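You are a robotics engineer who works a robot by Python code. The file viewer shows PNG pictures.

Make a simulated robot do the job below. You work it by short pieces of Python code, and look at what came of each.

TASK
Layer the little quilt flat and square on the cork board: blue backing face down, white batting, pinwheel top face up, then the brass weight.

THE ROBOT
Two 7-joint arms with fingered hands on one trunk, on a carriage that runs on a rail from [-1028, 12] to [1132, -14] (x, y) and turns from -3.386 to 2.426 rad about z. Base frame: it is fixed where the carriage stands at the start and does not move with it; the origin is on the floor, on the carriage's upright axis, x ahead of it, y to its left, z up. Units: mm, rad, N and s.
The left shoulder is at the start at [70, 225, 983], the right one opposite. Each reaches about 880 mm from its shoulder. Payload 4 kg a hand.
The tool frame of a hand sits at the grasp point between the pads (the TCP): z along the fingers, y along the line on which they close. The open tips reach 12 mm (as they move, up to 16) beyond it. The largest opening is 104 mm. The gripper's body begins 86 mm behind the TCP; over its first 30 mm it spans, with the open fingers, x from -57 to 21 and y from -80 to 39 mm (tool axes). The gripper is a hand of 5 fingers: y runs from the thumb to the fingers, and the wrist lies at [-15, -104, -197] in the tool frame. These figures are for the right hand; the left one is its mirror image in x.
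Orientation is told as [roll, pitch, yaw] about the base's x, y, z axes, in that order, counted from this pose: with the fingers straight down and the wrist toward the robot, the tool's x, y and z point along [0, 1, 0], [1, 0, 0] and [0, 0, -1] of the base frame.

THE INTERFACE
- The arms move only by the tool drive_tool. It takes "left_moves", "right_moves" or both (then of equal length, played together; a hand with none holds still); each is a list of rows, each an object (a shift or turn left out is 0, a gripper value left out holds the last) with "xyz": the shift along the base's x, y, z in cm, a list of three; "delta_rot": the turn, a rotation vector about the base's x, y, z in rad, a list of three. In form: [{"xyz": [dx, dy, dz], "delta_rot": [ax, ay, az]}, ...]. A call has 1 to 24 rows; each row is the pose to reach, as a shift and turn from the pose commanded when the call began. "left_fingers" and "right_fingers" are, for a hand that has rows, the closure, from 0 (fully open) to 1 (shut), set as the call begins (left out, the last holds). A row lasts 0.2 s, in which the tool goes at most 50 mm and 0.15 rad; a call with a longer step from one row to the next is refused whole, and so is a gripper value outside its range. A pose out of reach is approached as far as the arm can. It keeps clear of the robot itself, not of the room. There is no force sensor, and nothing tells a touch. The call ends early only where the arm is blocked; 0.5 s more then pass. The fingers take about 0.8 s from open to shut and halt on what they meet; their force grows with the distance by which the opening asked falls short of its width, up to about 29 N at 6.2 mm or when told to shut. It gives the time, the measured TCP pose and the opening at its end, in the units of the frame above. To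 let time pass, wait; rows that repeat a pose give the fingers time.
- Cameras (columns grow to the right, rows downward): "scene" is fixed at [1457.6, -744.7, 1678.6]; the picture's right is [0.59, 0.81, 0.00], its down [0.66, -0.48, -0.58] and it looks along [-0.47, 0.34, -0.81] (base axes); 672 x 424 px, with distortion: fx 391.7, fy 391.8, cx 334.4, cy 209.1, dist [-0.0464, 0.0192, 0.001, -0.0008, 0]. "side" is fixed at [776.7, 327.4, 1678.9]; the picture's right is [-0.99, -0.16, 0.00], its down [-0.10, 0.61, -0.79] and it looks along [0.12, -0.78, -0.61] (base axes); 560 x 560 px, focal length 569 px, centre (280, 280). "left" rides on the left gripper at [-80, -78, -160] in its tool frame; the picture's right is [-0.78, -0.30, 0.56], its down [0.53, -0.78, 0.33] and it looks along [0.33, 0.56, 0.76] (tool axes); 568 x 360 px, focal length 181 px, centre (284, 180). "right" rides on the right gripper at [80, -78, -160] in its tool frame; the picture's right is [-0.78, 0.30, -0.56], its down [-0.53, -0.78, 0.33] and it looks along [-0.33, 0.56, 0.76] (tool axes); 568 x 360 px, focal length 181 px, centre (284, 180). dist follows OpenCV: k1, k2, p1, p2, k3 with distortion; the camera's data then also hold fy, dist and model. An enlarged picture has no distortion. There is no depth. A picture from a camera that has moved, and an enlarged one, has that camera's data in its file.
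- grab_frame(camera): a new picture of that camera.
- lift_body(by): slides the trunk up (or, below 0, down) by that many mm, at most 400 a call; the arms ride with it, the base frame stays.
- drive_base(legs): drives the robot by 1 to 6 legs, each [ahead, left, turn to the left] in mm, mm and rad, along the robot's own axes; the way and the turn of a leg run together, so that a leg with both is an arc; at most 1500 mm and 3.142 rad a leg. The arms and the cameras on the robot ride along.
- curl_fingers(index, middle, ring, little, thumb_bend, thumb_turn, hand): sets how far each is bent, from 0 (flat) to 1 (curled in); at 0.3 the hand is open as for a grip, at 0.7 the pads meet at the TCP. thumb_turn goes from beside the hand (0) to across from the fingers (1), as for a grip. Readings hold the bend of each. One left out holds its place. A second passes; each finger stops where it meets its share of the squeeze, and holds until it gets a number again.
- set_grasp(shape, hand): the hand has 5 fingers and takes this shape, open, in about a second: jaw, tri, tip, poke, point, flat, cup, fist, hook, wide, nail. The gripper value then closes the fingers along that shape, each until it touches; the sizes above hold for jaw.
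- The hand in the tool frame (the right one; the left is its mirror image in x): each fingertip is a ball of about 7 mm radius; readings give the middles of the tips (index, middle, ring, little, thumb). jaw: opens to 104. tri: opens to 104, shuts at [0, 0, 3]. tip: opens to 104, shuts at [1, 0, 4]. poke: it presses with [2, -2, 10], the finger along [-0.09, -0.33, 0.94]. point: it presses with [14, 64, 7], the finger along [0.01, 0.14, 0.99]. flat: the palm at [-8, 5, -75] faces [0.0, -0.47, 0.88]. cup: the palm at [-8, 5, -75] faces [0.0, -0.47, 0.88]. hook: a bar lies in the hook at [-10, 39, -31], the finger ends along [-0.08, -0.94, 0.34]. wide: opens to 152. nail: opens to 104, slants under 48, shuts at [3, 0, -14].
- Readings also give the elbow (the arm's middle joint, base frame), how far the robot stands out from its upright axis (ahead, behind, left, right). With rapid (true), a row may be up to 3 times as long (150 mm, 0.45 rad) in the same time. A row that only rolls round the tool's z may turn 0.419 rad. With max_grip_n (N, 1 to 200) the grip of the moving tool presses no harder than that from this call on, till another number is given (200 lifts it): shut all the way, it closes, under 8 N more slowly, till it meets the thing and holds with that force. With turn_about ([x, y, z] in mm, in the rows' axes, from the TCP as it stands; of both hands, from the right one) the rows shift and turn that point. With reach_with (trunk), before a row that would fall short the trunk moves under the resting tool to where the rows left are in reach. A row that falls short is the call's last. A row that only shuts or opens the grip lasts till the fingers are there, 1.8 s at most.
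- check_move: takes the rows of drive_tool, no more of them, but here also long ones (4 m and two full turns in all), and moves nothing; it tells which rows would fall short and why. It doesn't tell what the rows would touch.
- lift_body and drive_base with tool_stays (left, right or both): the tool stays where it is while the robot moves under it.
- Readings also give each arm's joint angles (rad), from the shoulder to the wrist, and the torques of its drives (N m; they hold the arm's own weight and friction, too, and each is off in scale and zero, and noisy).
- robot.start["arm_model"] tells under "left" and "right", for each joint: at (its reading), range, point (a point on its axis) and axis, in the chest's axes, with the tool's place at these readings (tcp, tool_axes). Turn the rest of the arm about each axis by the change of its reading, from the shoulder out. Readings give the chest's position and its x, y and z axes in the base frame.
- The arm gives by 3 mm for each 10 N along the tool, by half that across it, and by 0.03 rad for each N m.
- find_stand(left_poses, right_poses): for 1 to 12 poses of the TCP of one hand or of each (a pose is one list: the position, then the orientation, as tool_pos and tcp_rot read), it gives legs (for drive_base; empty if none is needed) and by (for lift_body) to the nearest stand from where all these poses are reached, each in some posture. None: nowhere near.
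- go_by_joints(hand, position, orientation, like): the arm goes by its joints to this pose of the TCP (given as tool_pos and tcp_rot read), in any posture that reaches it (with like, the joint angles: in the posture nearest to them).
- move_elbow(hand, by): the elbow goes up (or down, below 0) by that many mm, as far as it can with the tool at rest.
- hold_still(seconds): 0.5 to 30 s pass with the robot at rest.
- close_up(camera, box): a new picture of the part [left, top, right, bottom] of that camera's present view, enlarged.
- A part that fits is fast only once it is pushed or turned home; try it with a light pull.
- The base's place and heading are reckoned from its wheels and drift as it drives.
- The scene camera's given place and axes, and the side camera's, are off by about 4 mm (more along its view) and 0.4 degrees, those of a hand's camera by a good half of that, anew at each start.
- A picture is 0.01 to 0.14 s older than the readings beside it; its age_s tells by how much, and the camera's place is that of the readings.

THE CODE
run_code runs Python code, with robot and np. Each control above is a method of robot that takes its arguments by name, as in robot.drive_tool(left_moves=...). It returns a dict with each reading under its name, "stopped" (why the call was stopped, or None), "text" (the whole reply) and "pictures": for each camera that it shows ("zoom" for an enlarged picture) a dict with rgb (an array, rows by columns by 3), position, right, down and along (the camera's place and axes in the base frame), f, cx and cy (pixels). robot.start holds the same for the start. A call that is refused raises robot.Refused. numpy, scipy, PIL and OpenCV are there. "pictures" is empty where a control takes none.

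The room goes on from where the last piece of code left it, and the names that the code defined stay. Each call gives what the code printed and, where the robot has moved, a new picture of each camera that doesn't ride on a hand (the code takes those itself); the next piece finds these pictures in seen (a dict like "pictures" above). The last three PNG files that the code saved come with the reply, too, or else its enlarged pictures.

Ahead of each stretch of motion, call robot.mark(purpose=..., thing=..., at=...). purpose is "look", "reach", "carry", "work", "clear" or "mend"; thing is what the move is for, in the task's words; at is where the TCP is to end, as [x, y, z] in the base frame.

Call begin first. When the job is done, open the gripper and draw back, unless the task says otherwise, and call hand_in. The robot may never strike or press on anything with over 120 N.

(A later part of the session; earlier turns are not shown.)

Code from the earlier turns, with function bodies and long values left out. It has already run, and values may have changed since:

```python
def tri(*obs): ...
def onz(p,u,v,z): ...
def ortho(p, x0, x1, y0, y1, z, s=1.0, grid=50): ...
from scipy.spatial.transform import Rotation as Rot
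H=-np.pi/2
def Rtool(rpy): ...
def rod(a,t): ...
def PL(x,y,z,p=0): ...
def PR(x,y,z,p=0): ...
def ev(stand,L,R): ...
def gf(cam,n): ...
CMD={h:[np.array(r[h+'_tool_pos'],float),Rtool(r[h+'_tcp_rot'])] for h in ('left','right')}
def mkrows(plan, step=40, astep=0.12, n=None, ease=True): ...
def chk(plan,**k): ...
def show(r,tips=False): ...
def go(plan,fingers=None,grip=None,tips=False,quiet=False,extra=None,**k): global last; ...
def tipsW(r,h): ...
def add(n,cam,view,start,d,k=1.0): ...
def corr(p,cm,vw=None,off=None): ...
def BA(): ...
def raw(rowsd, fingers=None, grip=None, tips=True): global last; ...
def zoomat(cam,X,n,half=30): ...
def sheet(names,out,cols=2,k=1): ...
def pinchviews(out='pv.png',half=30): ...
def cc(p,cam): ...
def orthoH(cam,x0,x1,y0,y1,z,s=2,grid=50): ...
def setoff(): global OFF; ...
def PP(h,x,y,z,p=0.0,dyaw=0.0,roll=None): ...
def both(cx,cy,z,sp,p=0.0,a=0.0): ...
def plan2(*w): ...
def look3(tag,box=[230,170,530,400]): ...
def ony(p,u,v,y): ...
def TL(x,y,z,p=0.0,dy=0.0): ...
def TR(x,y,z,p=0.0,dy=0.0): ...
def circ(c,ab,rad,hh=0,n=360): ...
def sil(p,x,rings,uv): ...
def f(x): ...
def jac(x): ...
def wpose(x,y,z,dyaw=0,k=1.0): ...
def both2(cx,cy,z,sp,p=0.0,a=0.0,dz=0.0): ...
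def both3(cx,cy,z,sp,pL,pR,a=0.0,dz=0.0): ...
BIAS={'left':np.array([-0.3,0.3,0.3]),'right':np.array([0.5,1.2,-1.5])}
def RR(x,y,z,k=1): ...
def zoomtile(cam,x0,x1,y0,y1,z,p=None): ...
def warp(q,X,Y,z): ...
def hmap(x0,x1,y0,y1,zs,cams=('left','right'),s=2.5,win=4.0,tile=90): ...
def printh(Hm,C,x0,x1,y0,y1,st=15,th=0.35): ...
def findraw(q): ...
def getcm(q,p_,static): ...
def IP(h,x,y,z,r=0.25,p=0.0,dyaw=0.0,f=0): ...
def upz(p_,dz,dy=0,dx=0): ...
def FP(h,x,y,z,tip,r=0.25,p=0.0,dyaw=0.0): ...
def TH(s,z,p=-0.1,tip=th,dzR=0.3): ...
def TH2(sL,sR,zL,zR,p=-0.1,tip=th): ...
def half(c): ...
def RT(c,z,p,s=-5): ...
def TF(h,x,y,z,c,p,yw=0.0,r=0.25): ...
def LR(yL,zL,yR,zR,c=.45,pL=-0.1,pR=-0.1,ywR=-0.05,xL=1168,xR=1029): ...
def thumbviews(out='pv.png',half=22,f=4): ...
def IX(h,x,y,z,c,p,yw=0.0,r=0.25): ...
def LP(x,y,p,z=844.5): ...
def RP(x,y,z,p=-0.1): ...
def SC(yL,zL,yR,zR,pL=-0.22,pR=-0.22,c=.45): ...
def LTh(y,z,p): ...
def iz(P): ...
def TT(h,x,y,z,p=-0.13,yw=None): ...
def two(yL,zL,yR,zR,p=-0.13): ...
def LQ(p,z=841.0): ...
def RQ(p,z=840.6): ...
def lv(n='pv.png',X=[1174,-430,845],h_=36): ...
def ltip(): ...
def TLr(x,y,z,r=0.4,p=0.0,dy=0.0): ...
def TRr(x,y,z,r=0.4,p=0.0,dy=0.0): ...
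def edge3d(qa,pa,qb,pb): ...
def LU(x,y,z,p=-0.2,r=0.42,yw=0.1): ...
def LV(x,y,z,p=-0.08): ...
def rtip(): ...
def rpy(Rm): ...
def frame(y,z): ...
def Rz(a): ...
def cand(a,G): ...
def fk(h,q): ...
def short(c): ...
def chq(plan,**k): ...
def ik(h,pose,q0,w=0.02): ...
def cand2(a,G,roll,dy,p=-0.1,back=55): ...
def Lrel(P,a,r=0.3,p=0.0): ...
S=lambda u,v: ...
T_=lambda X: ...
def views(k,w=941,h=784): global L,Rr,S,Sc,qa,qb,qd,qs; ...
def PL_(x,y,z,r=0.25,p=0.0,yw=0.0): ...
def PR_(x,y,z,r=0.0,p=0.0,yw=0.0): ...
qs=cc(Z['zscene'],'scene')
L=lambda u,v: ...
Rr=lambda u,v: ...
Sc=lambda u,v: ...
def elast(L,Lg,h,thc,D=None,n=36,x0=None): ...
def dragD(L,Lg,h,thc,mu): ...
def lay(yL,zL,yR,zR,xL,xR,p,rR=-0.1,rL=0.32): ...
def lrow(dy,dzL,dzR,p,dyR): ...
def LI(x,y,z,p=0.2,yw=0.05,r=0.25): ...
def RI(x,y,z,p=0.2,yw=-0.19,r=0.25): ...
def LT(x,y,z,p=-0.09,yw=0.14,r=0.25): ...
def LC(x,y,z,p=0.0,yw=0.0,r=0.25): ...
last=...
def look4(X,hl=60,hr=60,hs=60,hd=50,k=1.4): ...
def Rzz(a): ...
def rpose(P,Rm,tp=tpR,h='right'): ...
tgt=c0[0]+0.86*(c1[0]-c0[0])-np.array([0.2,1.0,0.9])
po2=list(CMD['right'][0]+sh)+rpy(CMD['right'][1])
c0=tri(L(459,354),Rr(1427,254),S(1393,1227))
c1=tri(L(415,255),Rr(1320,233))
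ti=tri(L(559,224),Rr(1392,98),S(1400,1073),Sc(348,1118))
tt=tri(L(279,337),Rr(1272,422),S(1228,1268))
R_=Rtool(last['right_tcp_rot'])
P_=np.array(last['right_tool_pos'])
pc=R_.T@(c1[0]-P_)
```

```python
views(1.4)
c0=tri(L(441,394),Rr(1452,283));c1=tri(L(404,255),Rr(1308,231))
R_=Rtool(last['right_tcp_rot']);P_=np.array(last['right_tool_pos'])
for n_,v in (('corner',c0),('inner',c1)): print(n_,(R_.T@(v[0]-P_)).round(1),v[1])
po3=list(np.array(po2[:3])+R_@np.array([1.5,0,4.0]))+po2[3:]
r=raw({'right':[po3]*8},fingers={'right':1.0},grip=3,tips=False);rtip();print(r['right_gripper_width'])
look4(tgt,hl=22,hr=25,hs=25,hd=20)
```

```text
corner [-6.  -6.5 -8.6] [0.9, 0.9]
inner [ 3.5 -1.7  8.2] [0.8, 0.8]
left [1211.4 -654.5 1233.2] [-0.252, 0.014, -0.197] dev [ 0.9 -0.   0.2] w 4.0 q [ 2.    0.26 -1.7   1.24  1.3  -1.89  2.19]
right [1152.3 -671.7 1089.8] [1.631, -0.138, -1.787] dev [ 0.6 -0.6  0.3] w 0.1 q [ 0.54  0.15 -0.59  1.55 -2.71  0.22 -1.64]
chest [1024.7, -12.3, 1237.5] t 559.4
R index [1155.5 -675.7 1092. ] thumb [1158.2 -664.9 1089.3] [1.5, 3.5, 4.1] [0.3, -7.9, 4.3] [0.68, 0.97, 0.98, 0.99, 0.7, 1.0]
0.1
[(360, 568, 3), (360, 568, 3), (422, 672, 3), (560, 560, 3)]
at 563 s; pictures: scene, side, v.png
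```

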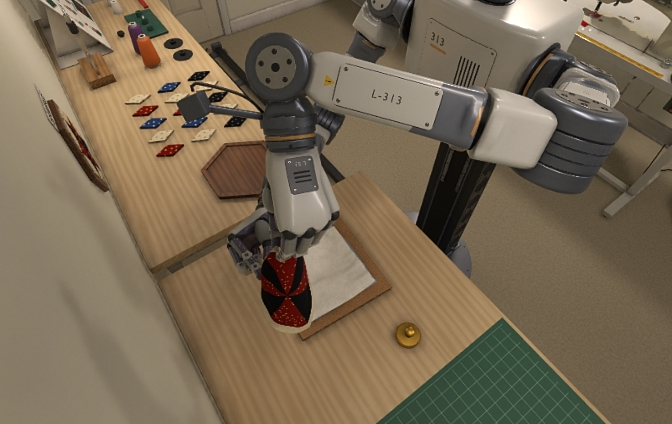

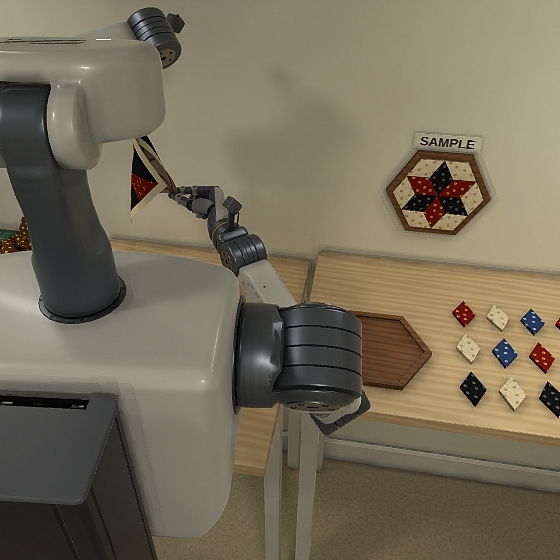

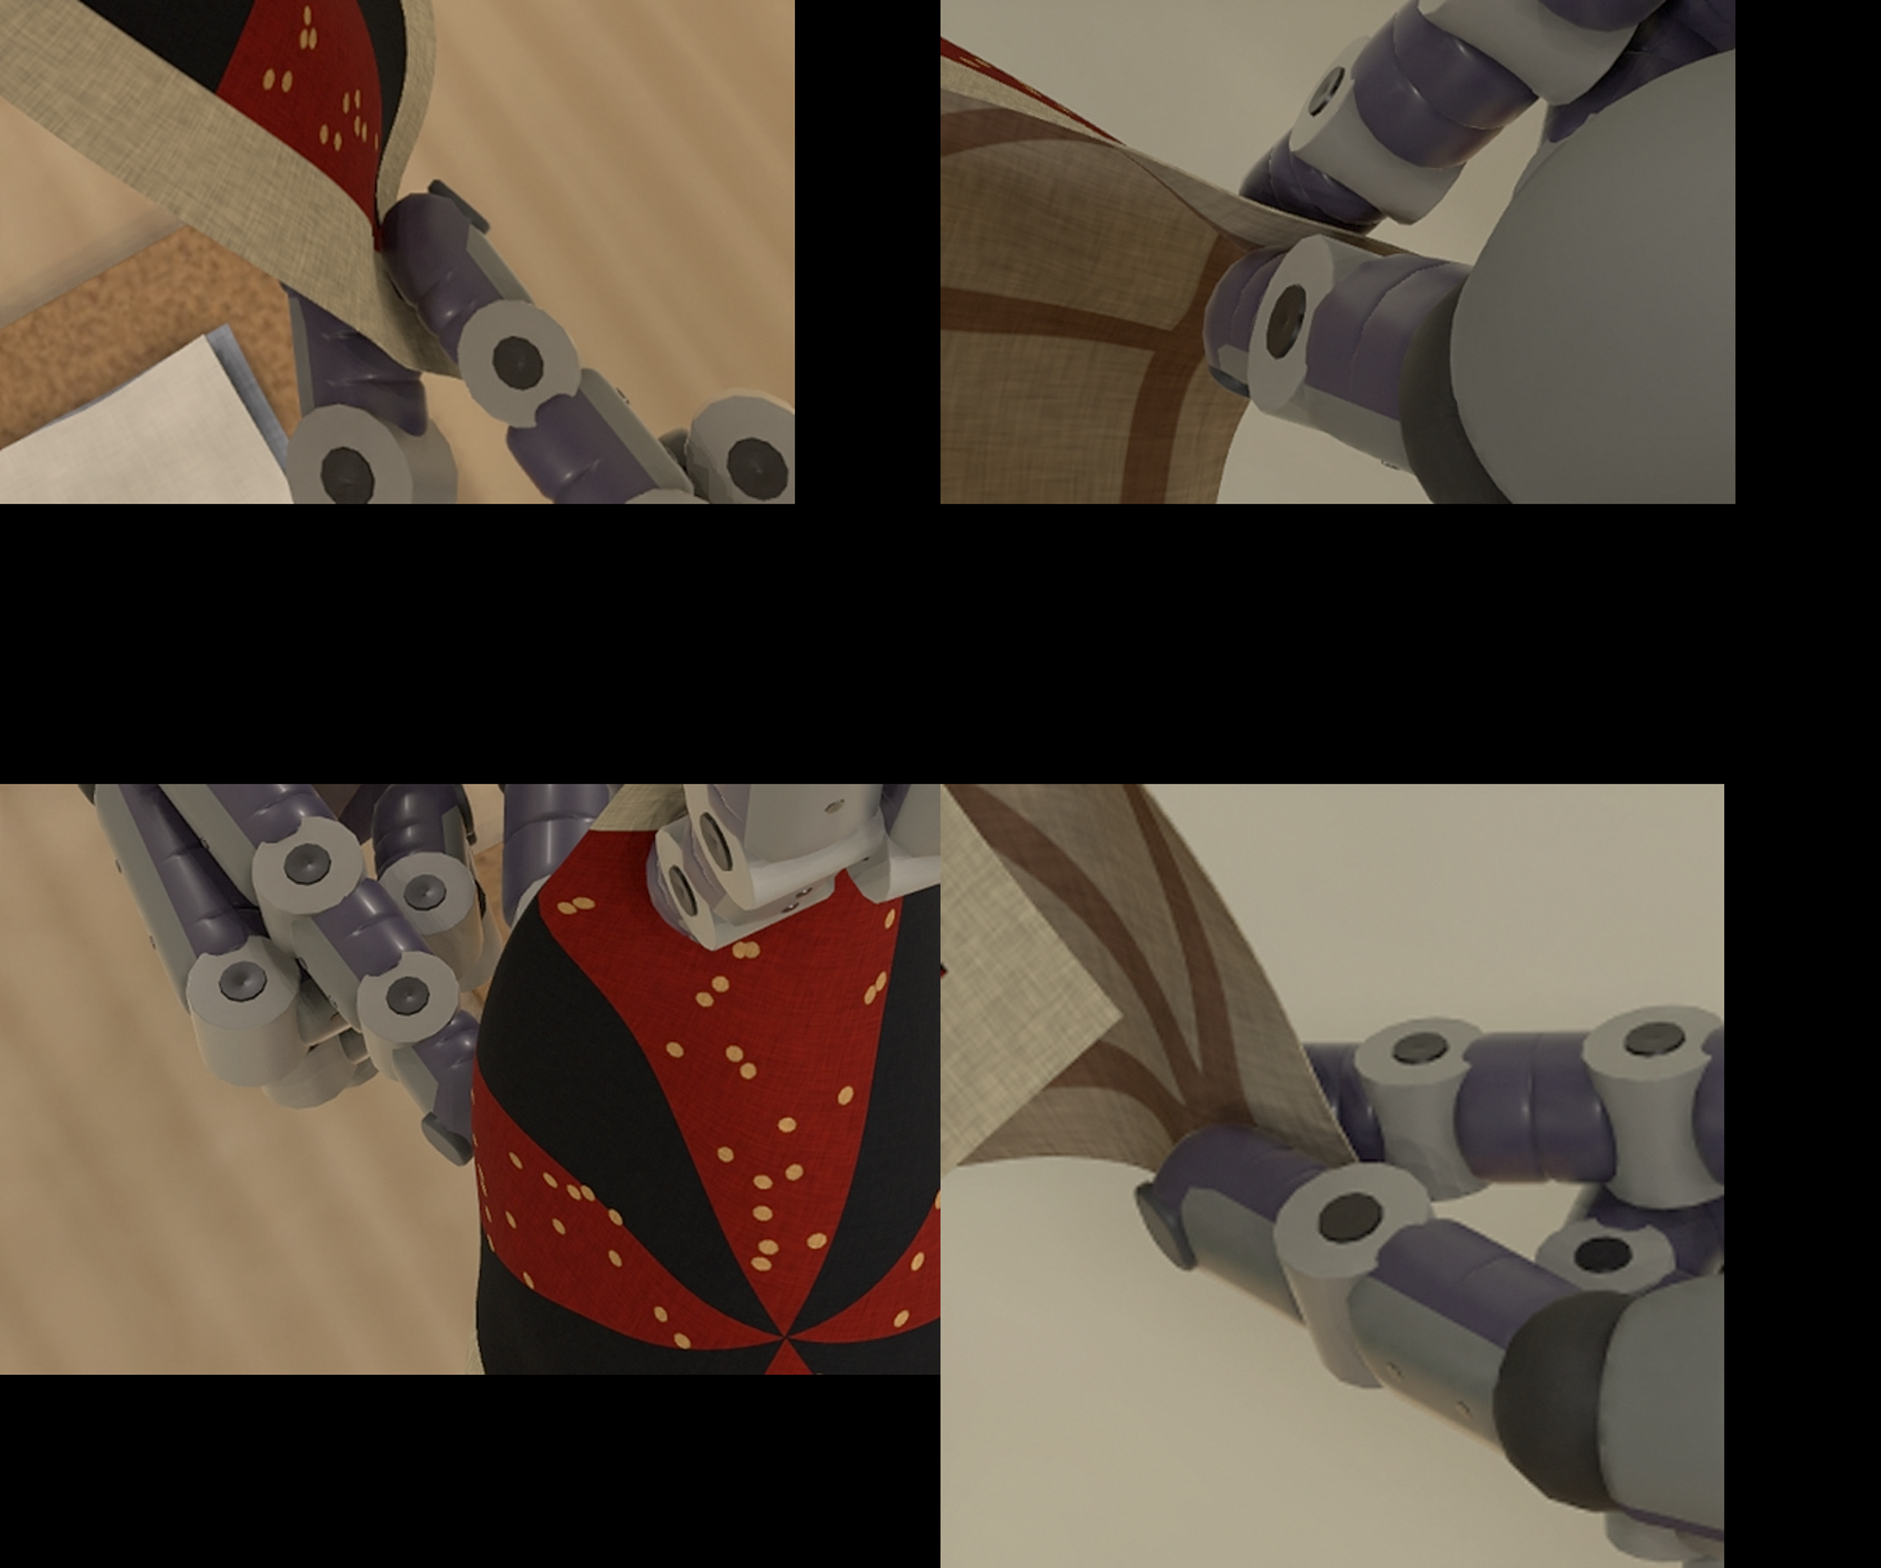

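```python
from scipy.spatial.transform import Slerp
tpR=np.array([0.9,-2.2,4.2]);tpLf=np.array([-0.5,-1.0,2.4])
def pinchpt(h,tp): return CMD[h][0]+CMD[h][1]@tp+BIAS[h]
def swing(PR1,oR1,PL1,oL1,tL,dist=None,n=22,dmid=None):
    PR0=pinchpt('right',tpR);PL0=pinchpt('left',tL)
    v0=PL0-PR0;v1=np.array(PL1,float)-PR1;d0=np.linalg.norm(v0);d1=np.linalg.norm(v1)
    ax=np.cross(v0,v1);an=np.arctan2(np.linalg.norm(ax),v0@v1);ax/=np.linalg.norm(ax)
    sR=Slerp([0,1],Rot.from_matrix([CMD['right'][1],Rtool(oR1)]));sL=Slerp([0,1],Rot.from_matrix([CMD['left'][1],Rtool(oL1)]))
    vv=np.ones(n);vv[0]=0.4;vv[1]=0.8;vv[-1]=0.3;vv[-2]=0.7;ts=np.clip(np.cumsum(vv)/vv.sum(),0,1)
    Ls=[];Rs=[]
    for t in ts:
        M=(PR0+PL0)/2*(1-t)+(np.array(PR1)+PL1)/2*t;dd=d0*(1-t)+d1*t
        if dmid is not None: dd=min(dd,d0+(dmid-d0)*min(1,t*6)) if t<0.8 else min(dd,max(dmid,d1))
        u=Rot.from_rotvec(ax*an*t).apply(v0/d0)
        Rs.append(rpose(M-u*dd/2,sR(t).as_matrix(),tpR,'right'));Ls.append(rpose(M+u*dd/2,sL(t).as_matrix(),tL,'left'))
    return {'left':Ls,'right':Rs}
def rawrows(rowsd):
    a={}
    for h,w in rowsd.items():
        p0,Rm=CMD[h]
        a[h+'_moves']=[{'xyz':[float(x) for x in (np.array(q[:3])-p0)/10],'delta_rot':[float(x) for x in Rot.from_matrix(Rtool(q[3:])@Rm.T).as_rotvec()]} for q in w]
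    return a
print(np.linalg.norm(pinchpt('left',tpLf)-pinchpt('right',tpR)))
for zR,rR in ((1190,0.0),(1160,0.0),(1190,0.15)):
    sw=swing(np.array([1085,-640,zR]),[rR,0,H],np.array([1085+128,-640,zR-60]),[-0.75,0,H+0.1],tpLf,dmid=143)
    c=robot.check_move(**rawrows(sw));print(zR,rR,short(c))
    q=np.array(last['right_joint angles'])
    for p in sw['right'][3::3]:
        q,e=ik('right',p,q);print('  ',q.round(2),round(e,3),fk('right',q)[2][3].round())
```

```text
152.17037706394683
1190 0.0 every row is in reach
   [ 0.64  0.27 -0.62  1.7  -2.69  0.56 -1.65] 0.0 [ 750. -321.  981.]
   [ 0.78  0.35 -0.67  1.77 -2.62  0.84 -1.7 ] 0.0 [ 727. -351. 1017.]
   [ 0.94  0.38 -0.72  1.78 -2.54  1.11 -1.76] 0.0 [ 721. -382. 1060.]
   [ 1.11  0.36 -0.78  1.74 -2.47  1.36 -1.84] 0.0 [ 731. -409. 1106.]
   [ 1.27  0.3  -0.85  1.65 -2.42  1.58 -1.93] 0.0 [ 753. -430. 1154.]
   [ 1.43  0.22 -0.93  1.51 -2.39  1.76 -2.04] 0.0 [ 784. -442. 1201.]
   [ 1.51  0.14 -0.99  1.4  -2.39  1.85 -2.12] 0.0 [ 809. -445. 1229.]
1160 0.0 every row is in reach
   [ 0.63  0.27 -0.62  1.69 -2.69  0.54 -1.65] 0.0 [ 750. -319.  980.]
   [ 0.76  0.35 -0.67  1.76 -2.63  0.82 -1.7 ] 0.0 [ 726. -348. 1014.]
   [ 0.91  0.38 -0.73  1.78 -2.55  1.09 -1.77] 0.0 [ 720. -377. 1053.]
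   [ 1.07  0.37 -0.79  1.74 -2.49  1.33 -1.84] 0.0 [ 728. -404. 1096.]
   [ 1.23  0.31 -0.86  1.66 -2.45  1.55 -1.93] 0.0 [ 749. -425. 1140.]
   [ 1.37  0.23 -0.95  1.54 -2.43  1.73 -2.03] 0.0 [ 780. -439. 1182.]
   [ 1.45  0.16 -1.01  1.44 -2.42  1.82 -2.1 ] 0.0 [ 804. -444. 1209.]
1190 0.15 every row is in reach
   [ 0.63  0.27 -0.62  1.69 -2.68  0.53 -1.65] 0.0 [ 750. -319.  980.]
   [ 0.76  0.35 -0.66  1.76 -2.61  0.79 -1.69] 0.0 [ 726. -347. 1013.]
   [ 0.91  0.39 -0.71  1.79 -2.52  1.05 -1.74] 0.0 [ 716. -375. 1052.]
   [ 1.07  0.39 -0.76  1.76 -2.45  1.28 -1.81] 0.0 [ 721. -402. 1095.]
   [ 1.23  0.34 -0.82  1.69 -2.39  1.49 -1.89] 0.0 [ 739. -423. 1140.]
   [ 1.37  0.27 -0.89  1.57 -2.36  1.67 -1.98] 0.0 [ 765. -438. 1185.]
   [ 1.46  0.21 -0.94  1.48 -2.35  1.77 -2.05] 0.0 [ 787. -443. 1214.]
at 568 s; pictures: scene, side
```

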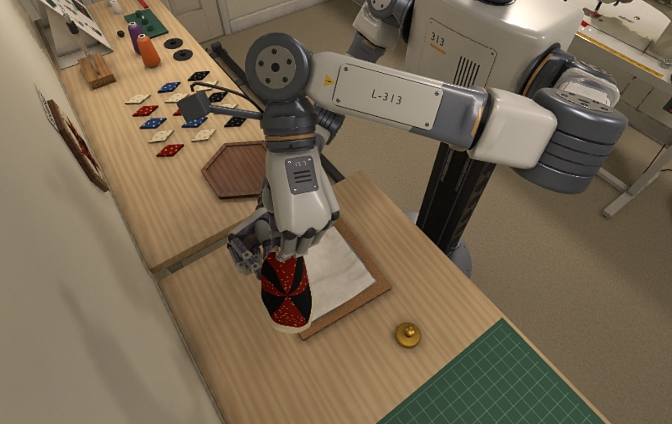

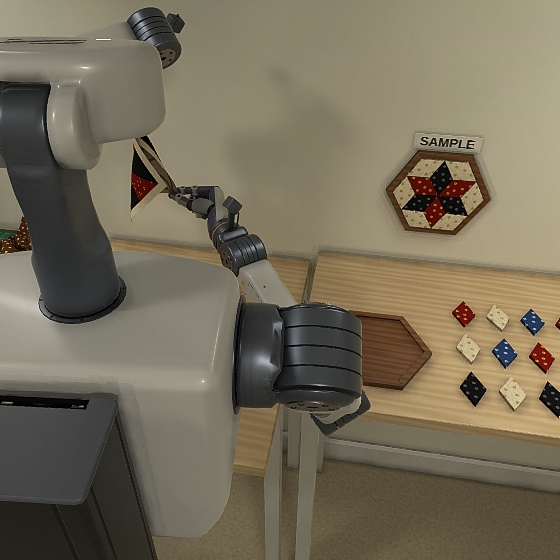

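```python
sw=swing(np.array([1085,-640,1170]),[0.0,0,H],np.array([1085+128,-640,1110]),[-0.75,0,H+0.1],tpLf,dmid=143)
robot.mark(purpose='carry',thing='pinwheel top',at=[1085,-640,1170])
r=raw(sw,tips=False);ltip();rtip()
look4([1130,-640,1070],hl=110,hr=110,hs=75,hd=70)
```

```text
left [1214.9 -641.4 1110.7] [-0.751, -0.005, -1.469] dev [-0.5 -0.3 -0.4] w 4.0 q [ 1.61  0.91 -1.6   1.67  1.54 -0.62  1.06]
right [1084.1 -643.8 1175.2] [0.003, 0.004, -1.571] dev [ 0.5 -0.4 -0.5] w 0.1 q [ 1.58  0.2  -1.16  1.42 -2.25  1.75 -2.02]
chest [1025.2, -10.8, 1236.6] t 572.7
index [1213.1 -648.1 1109.5] thumb [1212.5 -633.1 1109. ] [-1.0, 6.5, 2.6] [0.0, -8.5, 2.2] [0.7, 0.99, 1.0, 1.0, 0.68, 1.0]
R index [1085.5 -648.6 1171.1] thumb [1084.4 -635.9 1170.9] [1.4, 4.8, 4.1] [0.3, -7.9, 4.3] [0.68, 0.97, 0.98, 0.99, 0.7, 1.0]
[(360, 568, 3), (360, 568, 3), (422, 672, 3), (560, 560, 3)]
at 573 s; pictures: scene, side, v.png
```

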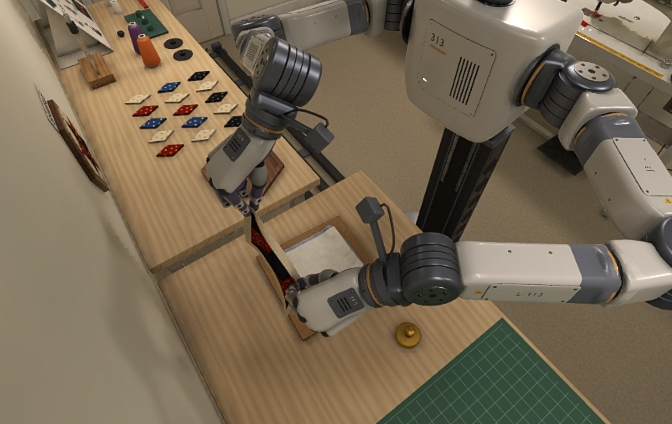

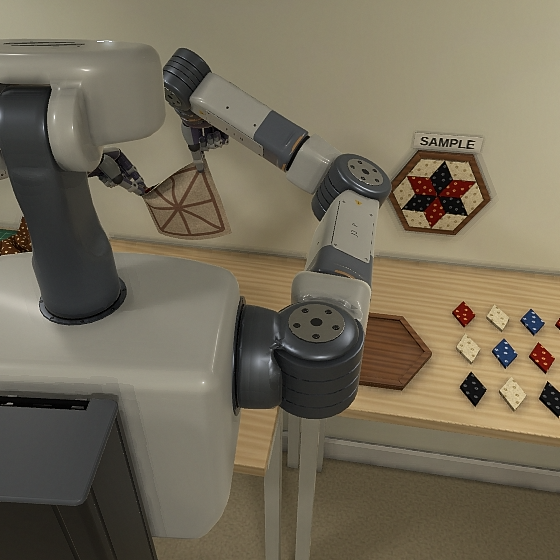

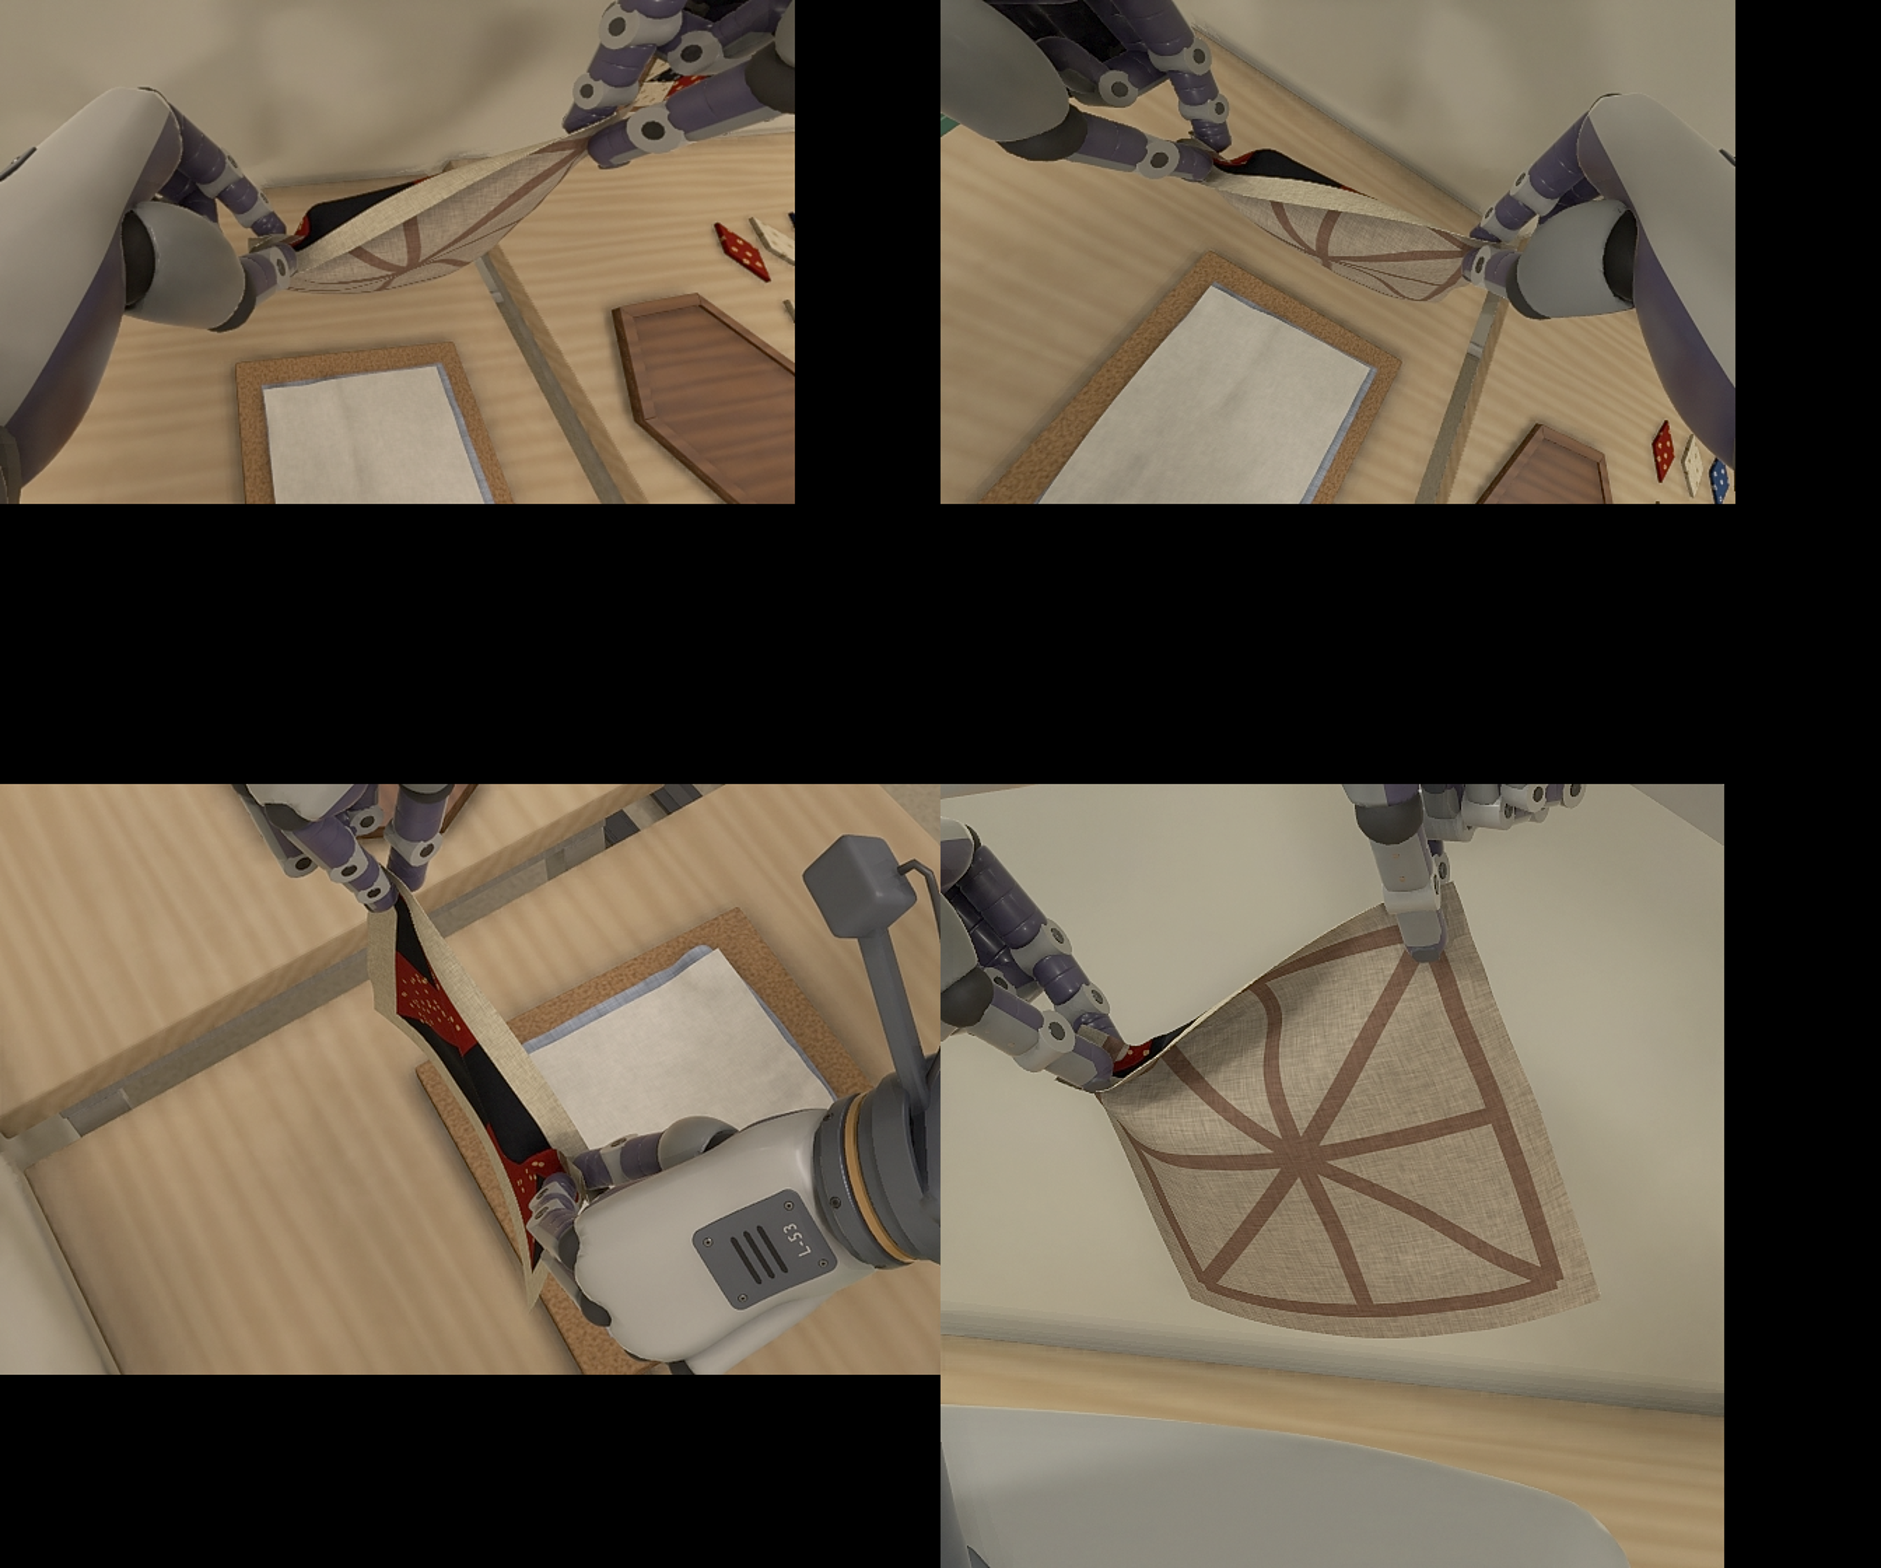

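```python
pl=list(CMD['left'][0])+rpy(CMD['left'][1])
robot.mark(purpose='clear',thing='pinwheel top',at=[1262,-640,1090])
r=raw({'left':[pl]*2},fingers={'left':0.62},tips=False);ltip()
if last['left_fingertips'][0][1]>18:
    r=go({'left':[PL_(1240,-640,1112,0.85,0,0.12),PL_(1262,-640,1090,1.05,0,0.07)]},step=20);ltip();rtip()
look4([1140,-640,1060],hl=100,hr=100,hs=75,hd=70)
```

```text
left [1216.4 -640.1 1109.9] [-0.751, -0.004, -1.469] dev [ 1.   1.  -1.2] w 40.7 q [ 1.61  0.91 -1.6   1.67  1.54 -0.62  1.06]
right [1084.1 -644.  1174.8] [0.003, 0.004, -1.571] dev [ 0.5 -0.6 -0.9] w 0.1 q [ 1.58  0.2  -1.16  1.42 -2.26  1.75 -2.02]
chest [1025.3, -11.0, 1236.6] t 574.5
index [1216.3 -666.7 1106.9] thumb [1212.  -612.3 1107.7] [0.1, 26.4, 4.2] [0.3, -28.1, 2.6] [0.55, 0.93, 0.95, 0.96, 0.54, 1.0]
left [1266.1 -643.  1091.2] [-1.045, -0.001, -1.571] dev [0.  1.3 0. ] w 40.7 q [ 1.26  0.96 -1.29  1.46  2.2  -0.63  0.33]
right [1083.6 -644.1 1174.8] [0.004, 0.004, -1.571] dev [ 0.  -0.7 -0.9] w 0.1 q [ 1.58  0.21 -1.16  1.43 -2.25  1.75 -2.02]
chest [1025.2, -11.0, 1236.6] t 576.2
index [1262.5 -669.4 1089. ] thumb [1264.  -614.9 1089.6] [0.1, 26.4, 4.2] [0.3, -28.1, 2.6] [0.55, 0.93, 0.95, 0.96, 0.54, 1.0]
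R index [1085.  -648.9 1170.7] thumb [1083.9 -636.2 1170.5] [1.4, 4.8, 4.1] [0.3, -7.9, 4.3] [0.68, 0.97, 0.98, 0.99, 0.7, 1.0]
[(360, 568, 3), (360, 568, 3), (422, 672, 3), (560, 560, 3)]
at 579 s; pictures: scene, side, v.png
```

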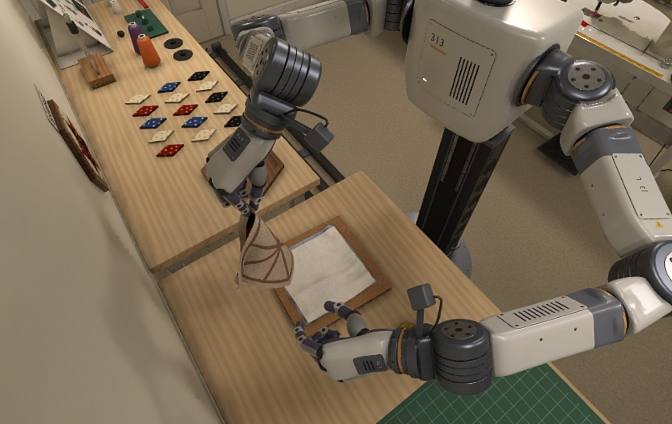

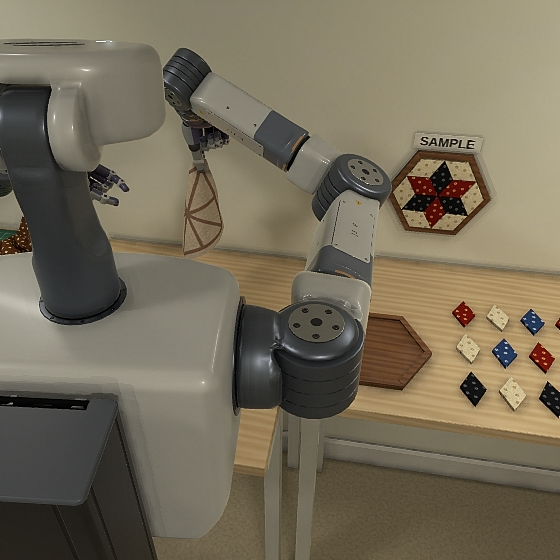

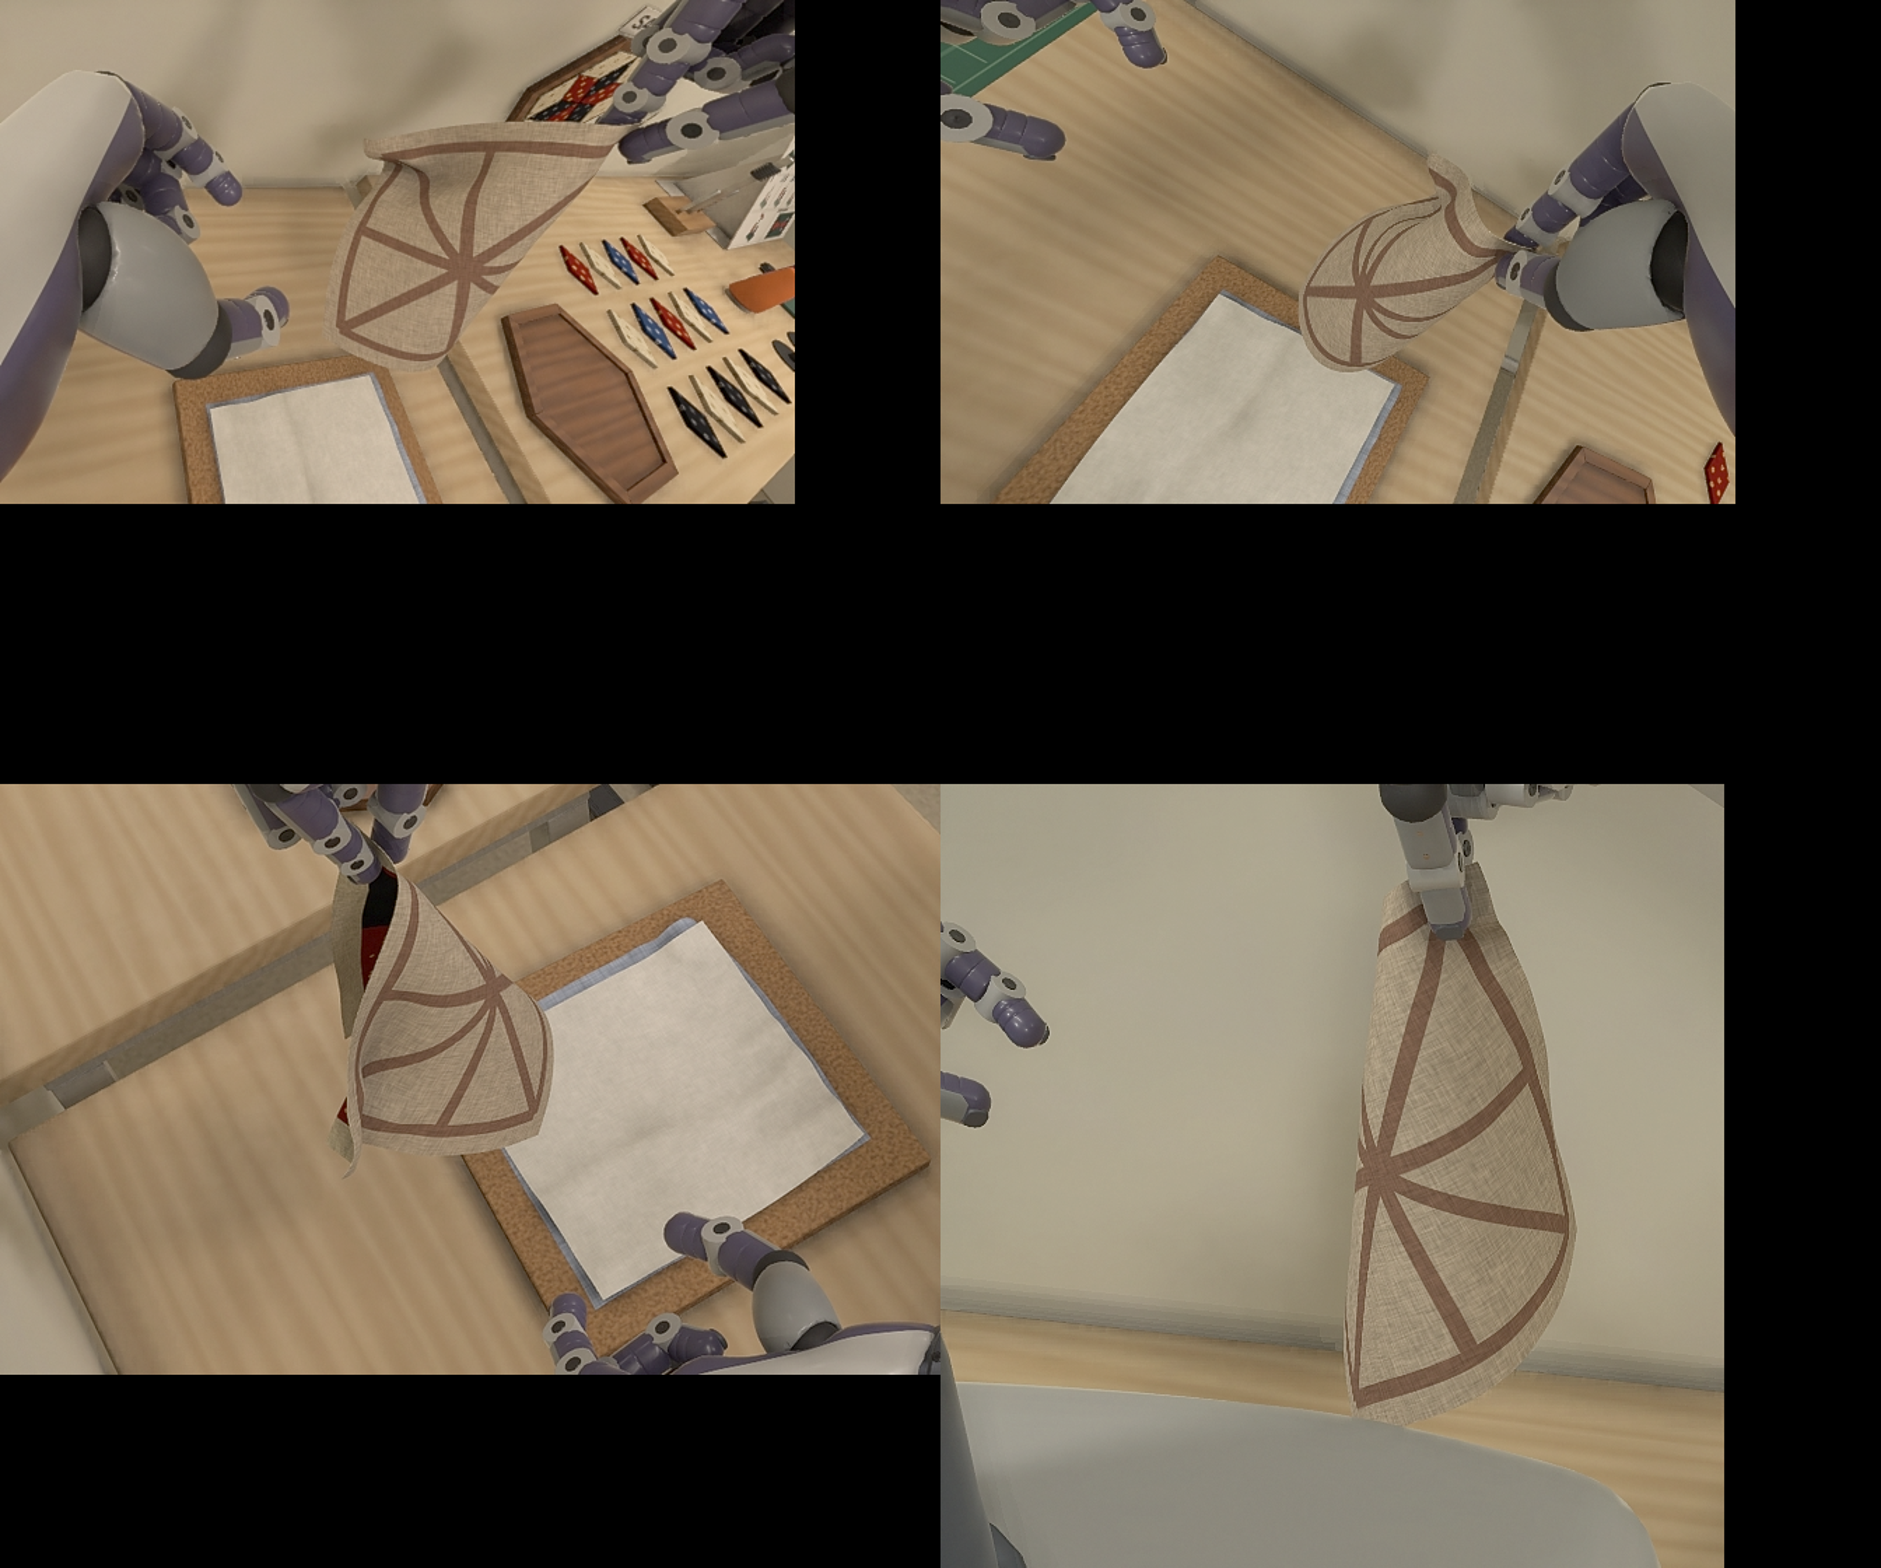

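```python
views(1.4)
a_=tri(L(366,141),Rr(1432,157),Sc(343,1178));print(a_)
print('FR',onz(qs,346/1.4,(1037-784)/1.4,1020))
print('FL',tri(L(328,338),Rr(1299,296),S(1351,1417)))
look4(a_[0]+[0,10,5],hl=35,hr=35,hs=28,hd=28)
```

```text
(array([1133.5, -716.2, 1069. ]), [5.0, 11.5, 14.1])
FR [1059.3 -674.  1020. ]
FL (array([1137.9, -625. ,  958.7]), [1.8, 1.2, 0.8])
[(360, 568, 3), (360, 568, 3), (422, 672, 3), (560, 560, 3)]
at 582 s; pictures: v.png
```

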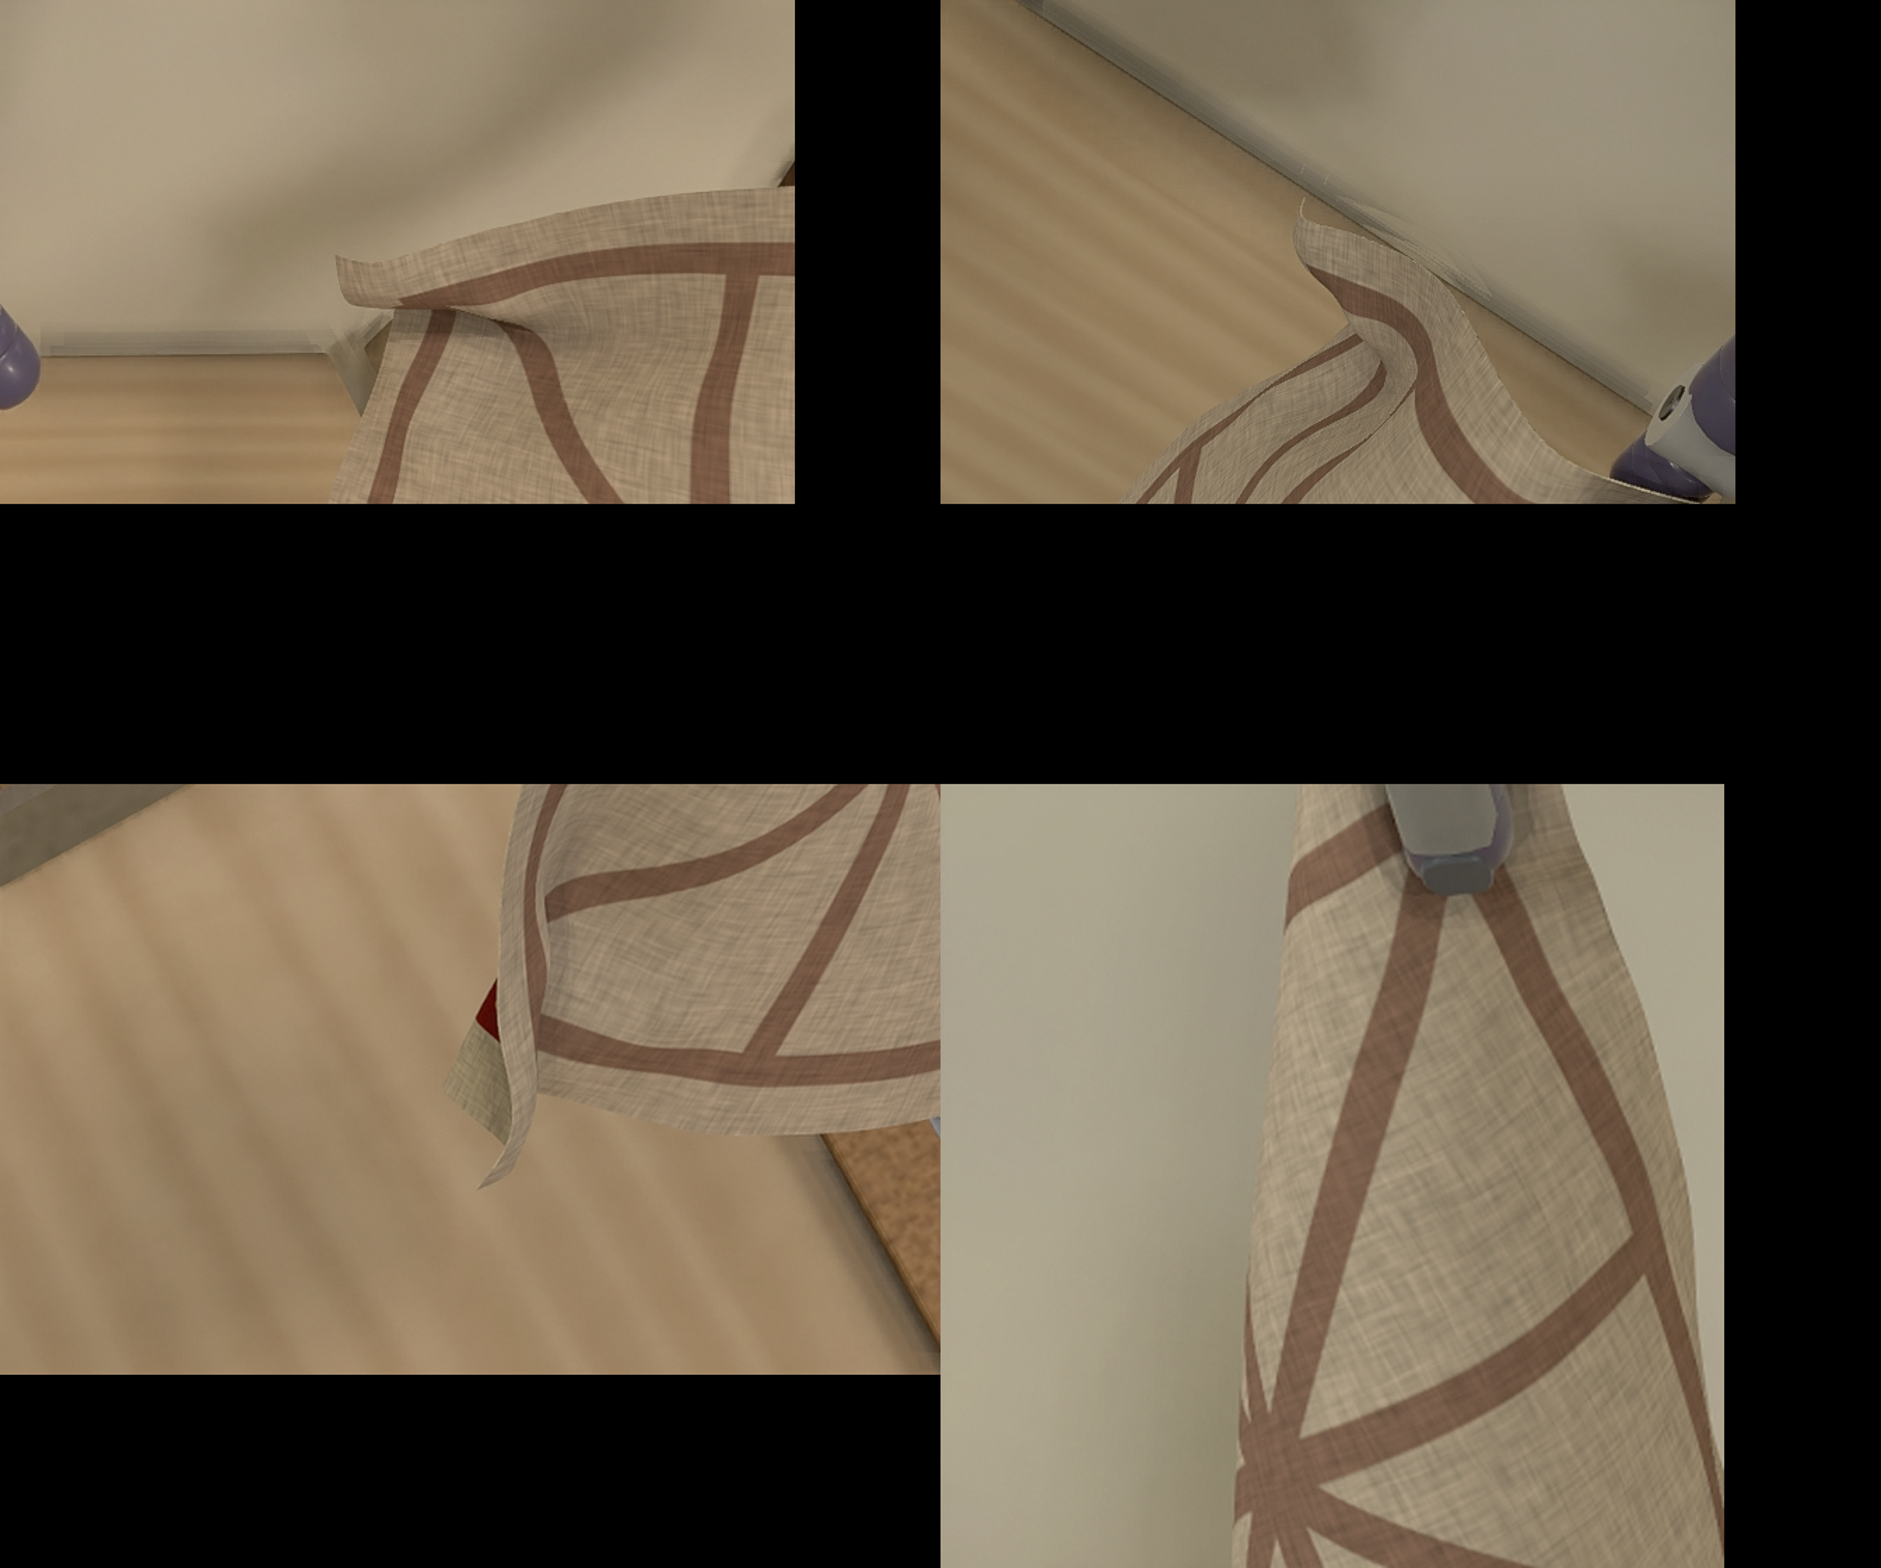

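```python
views(1.4)
a_=tri(L(336,255),Rr(1304,200),Sc(478,1190));print(a_)
import time;time.sleep(2.5)
look4(a_[0]+[0,10,-5],hl=35,hr=35,hs=28,hd=60)
```

```text
(array([1144.2, -716. , 1064. ]), [1.0, 1.2, 1.9])
[(360, 568, 3), (360, 568, 3), (422, 672, 3), (560, 560, 3)]
at 582 s; pictures: v.png
```

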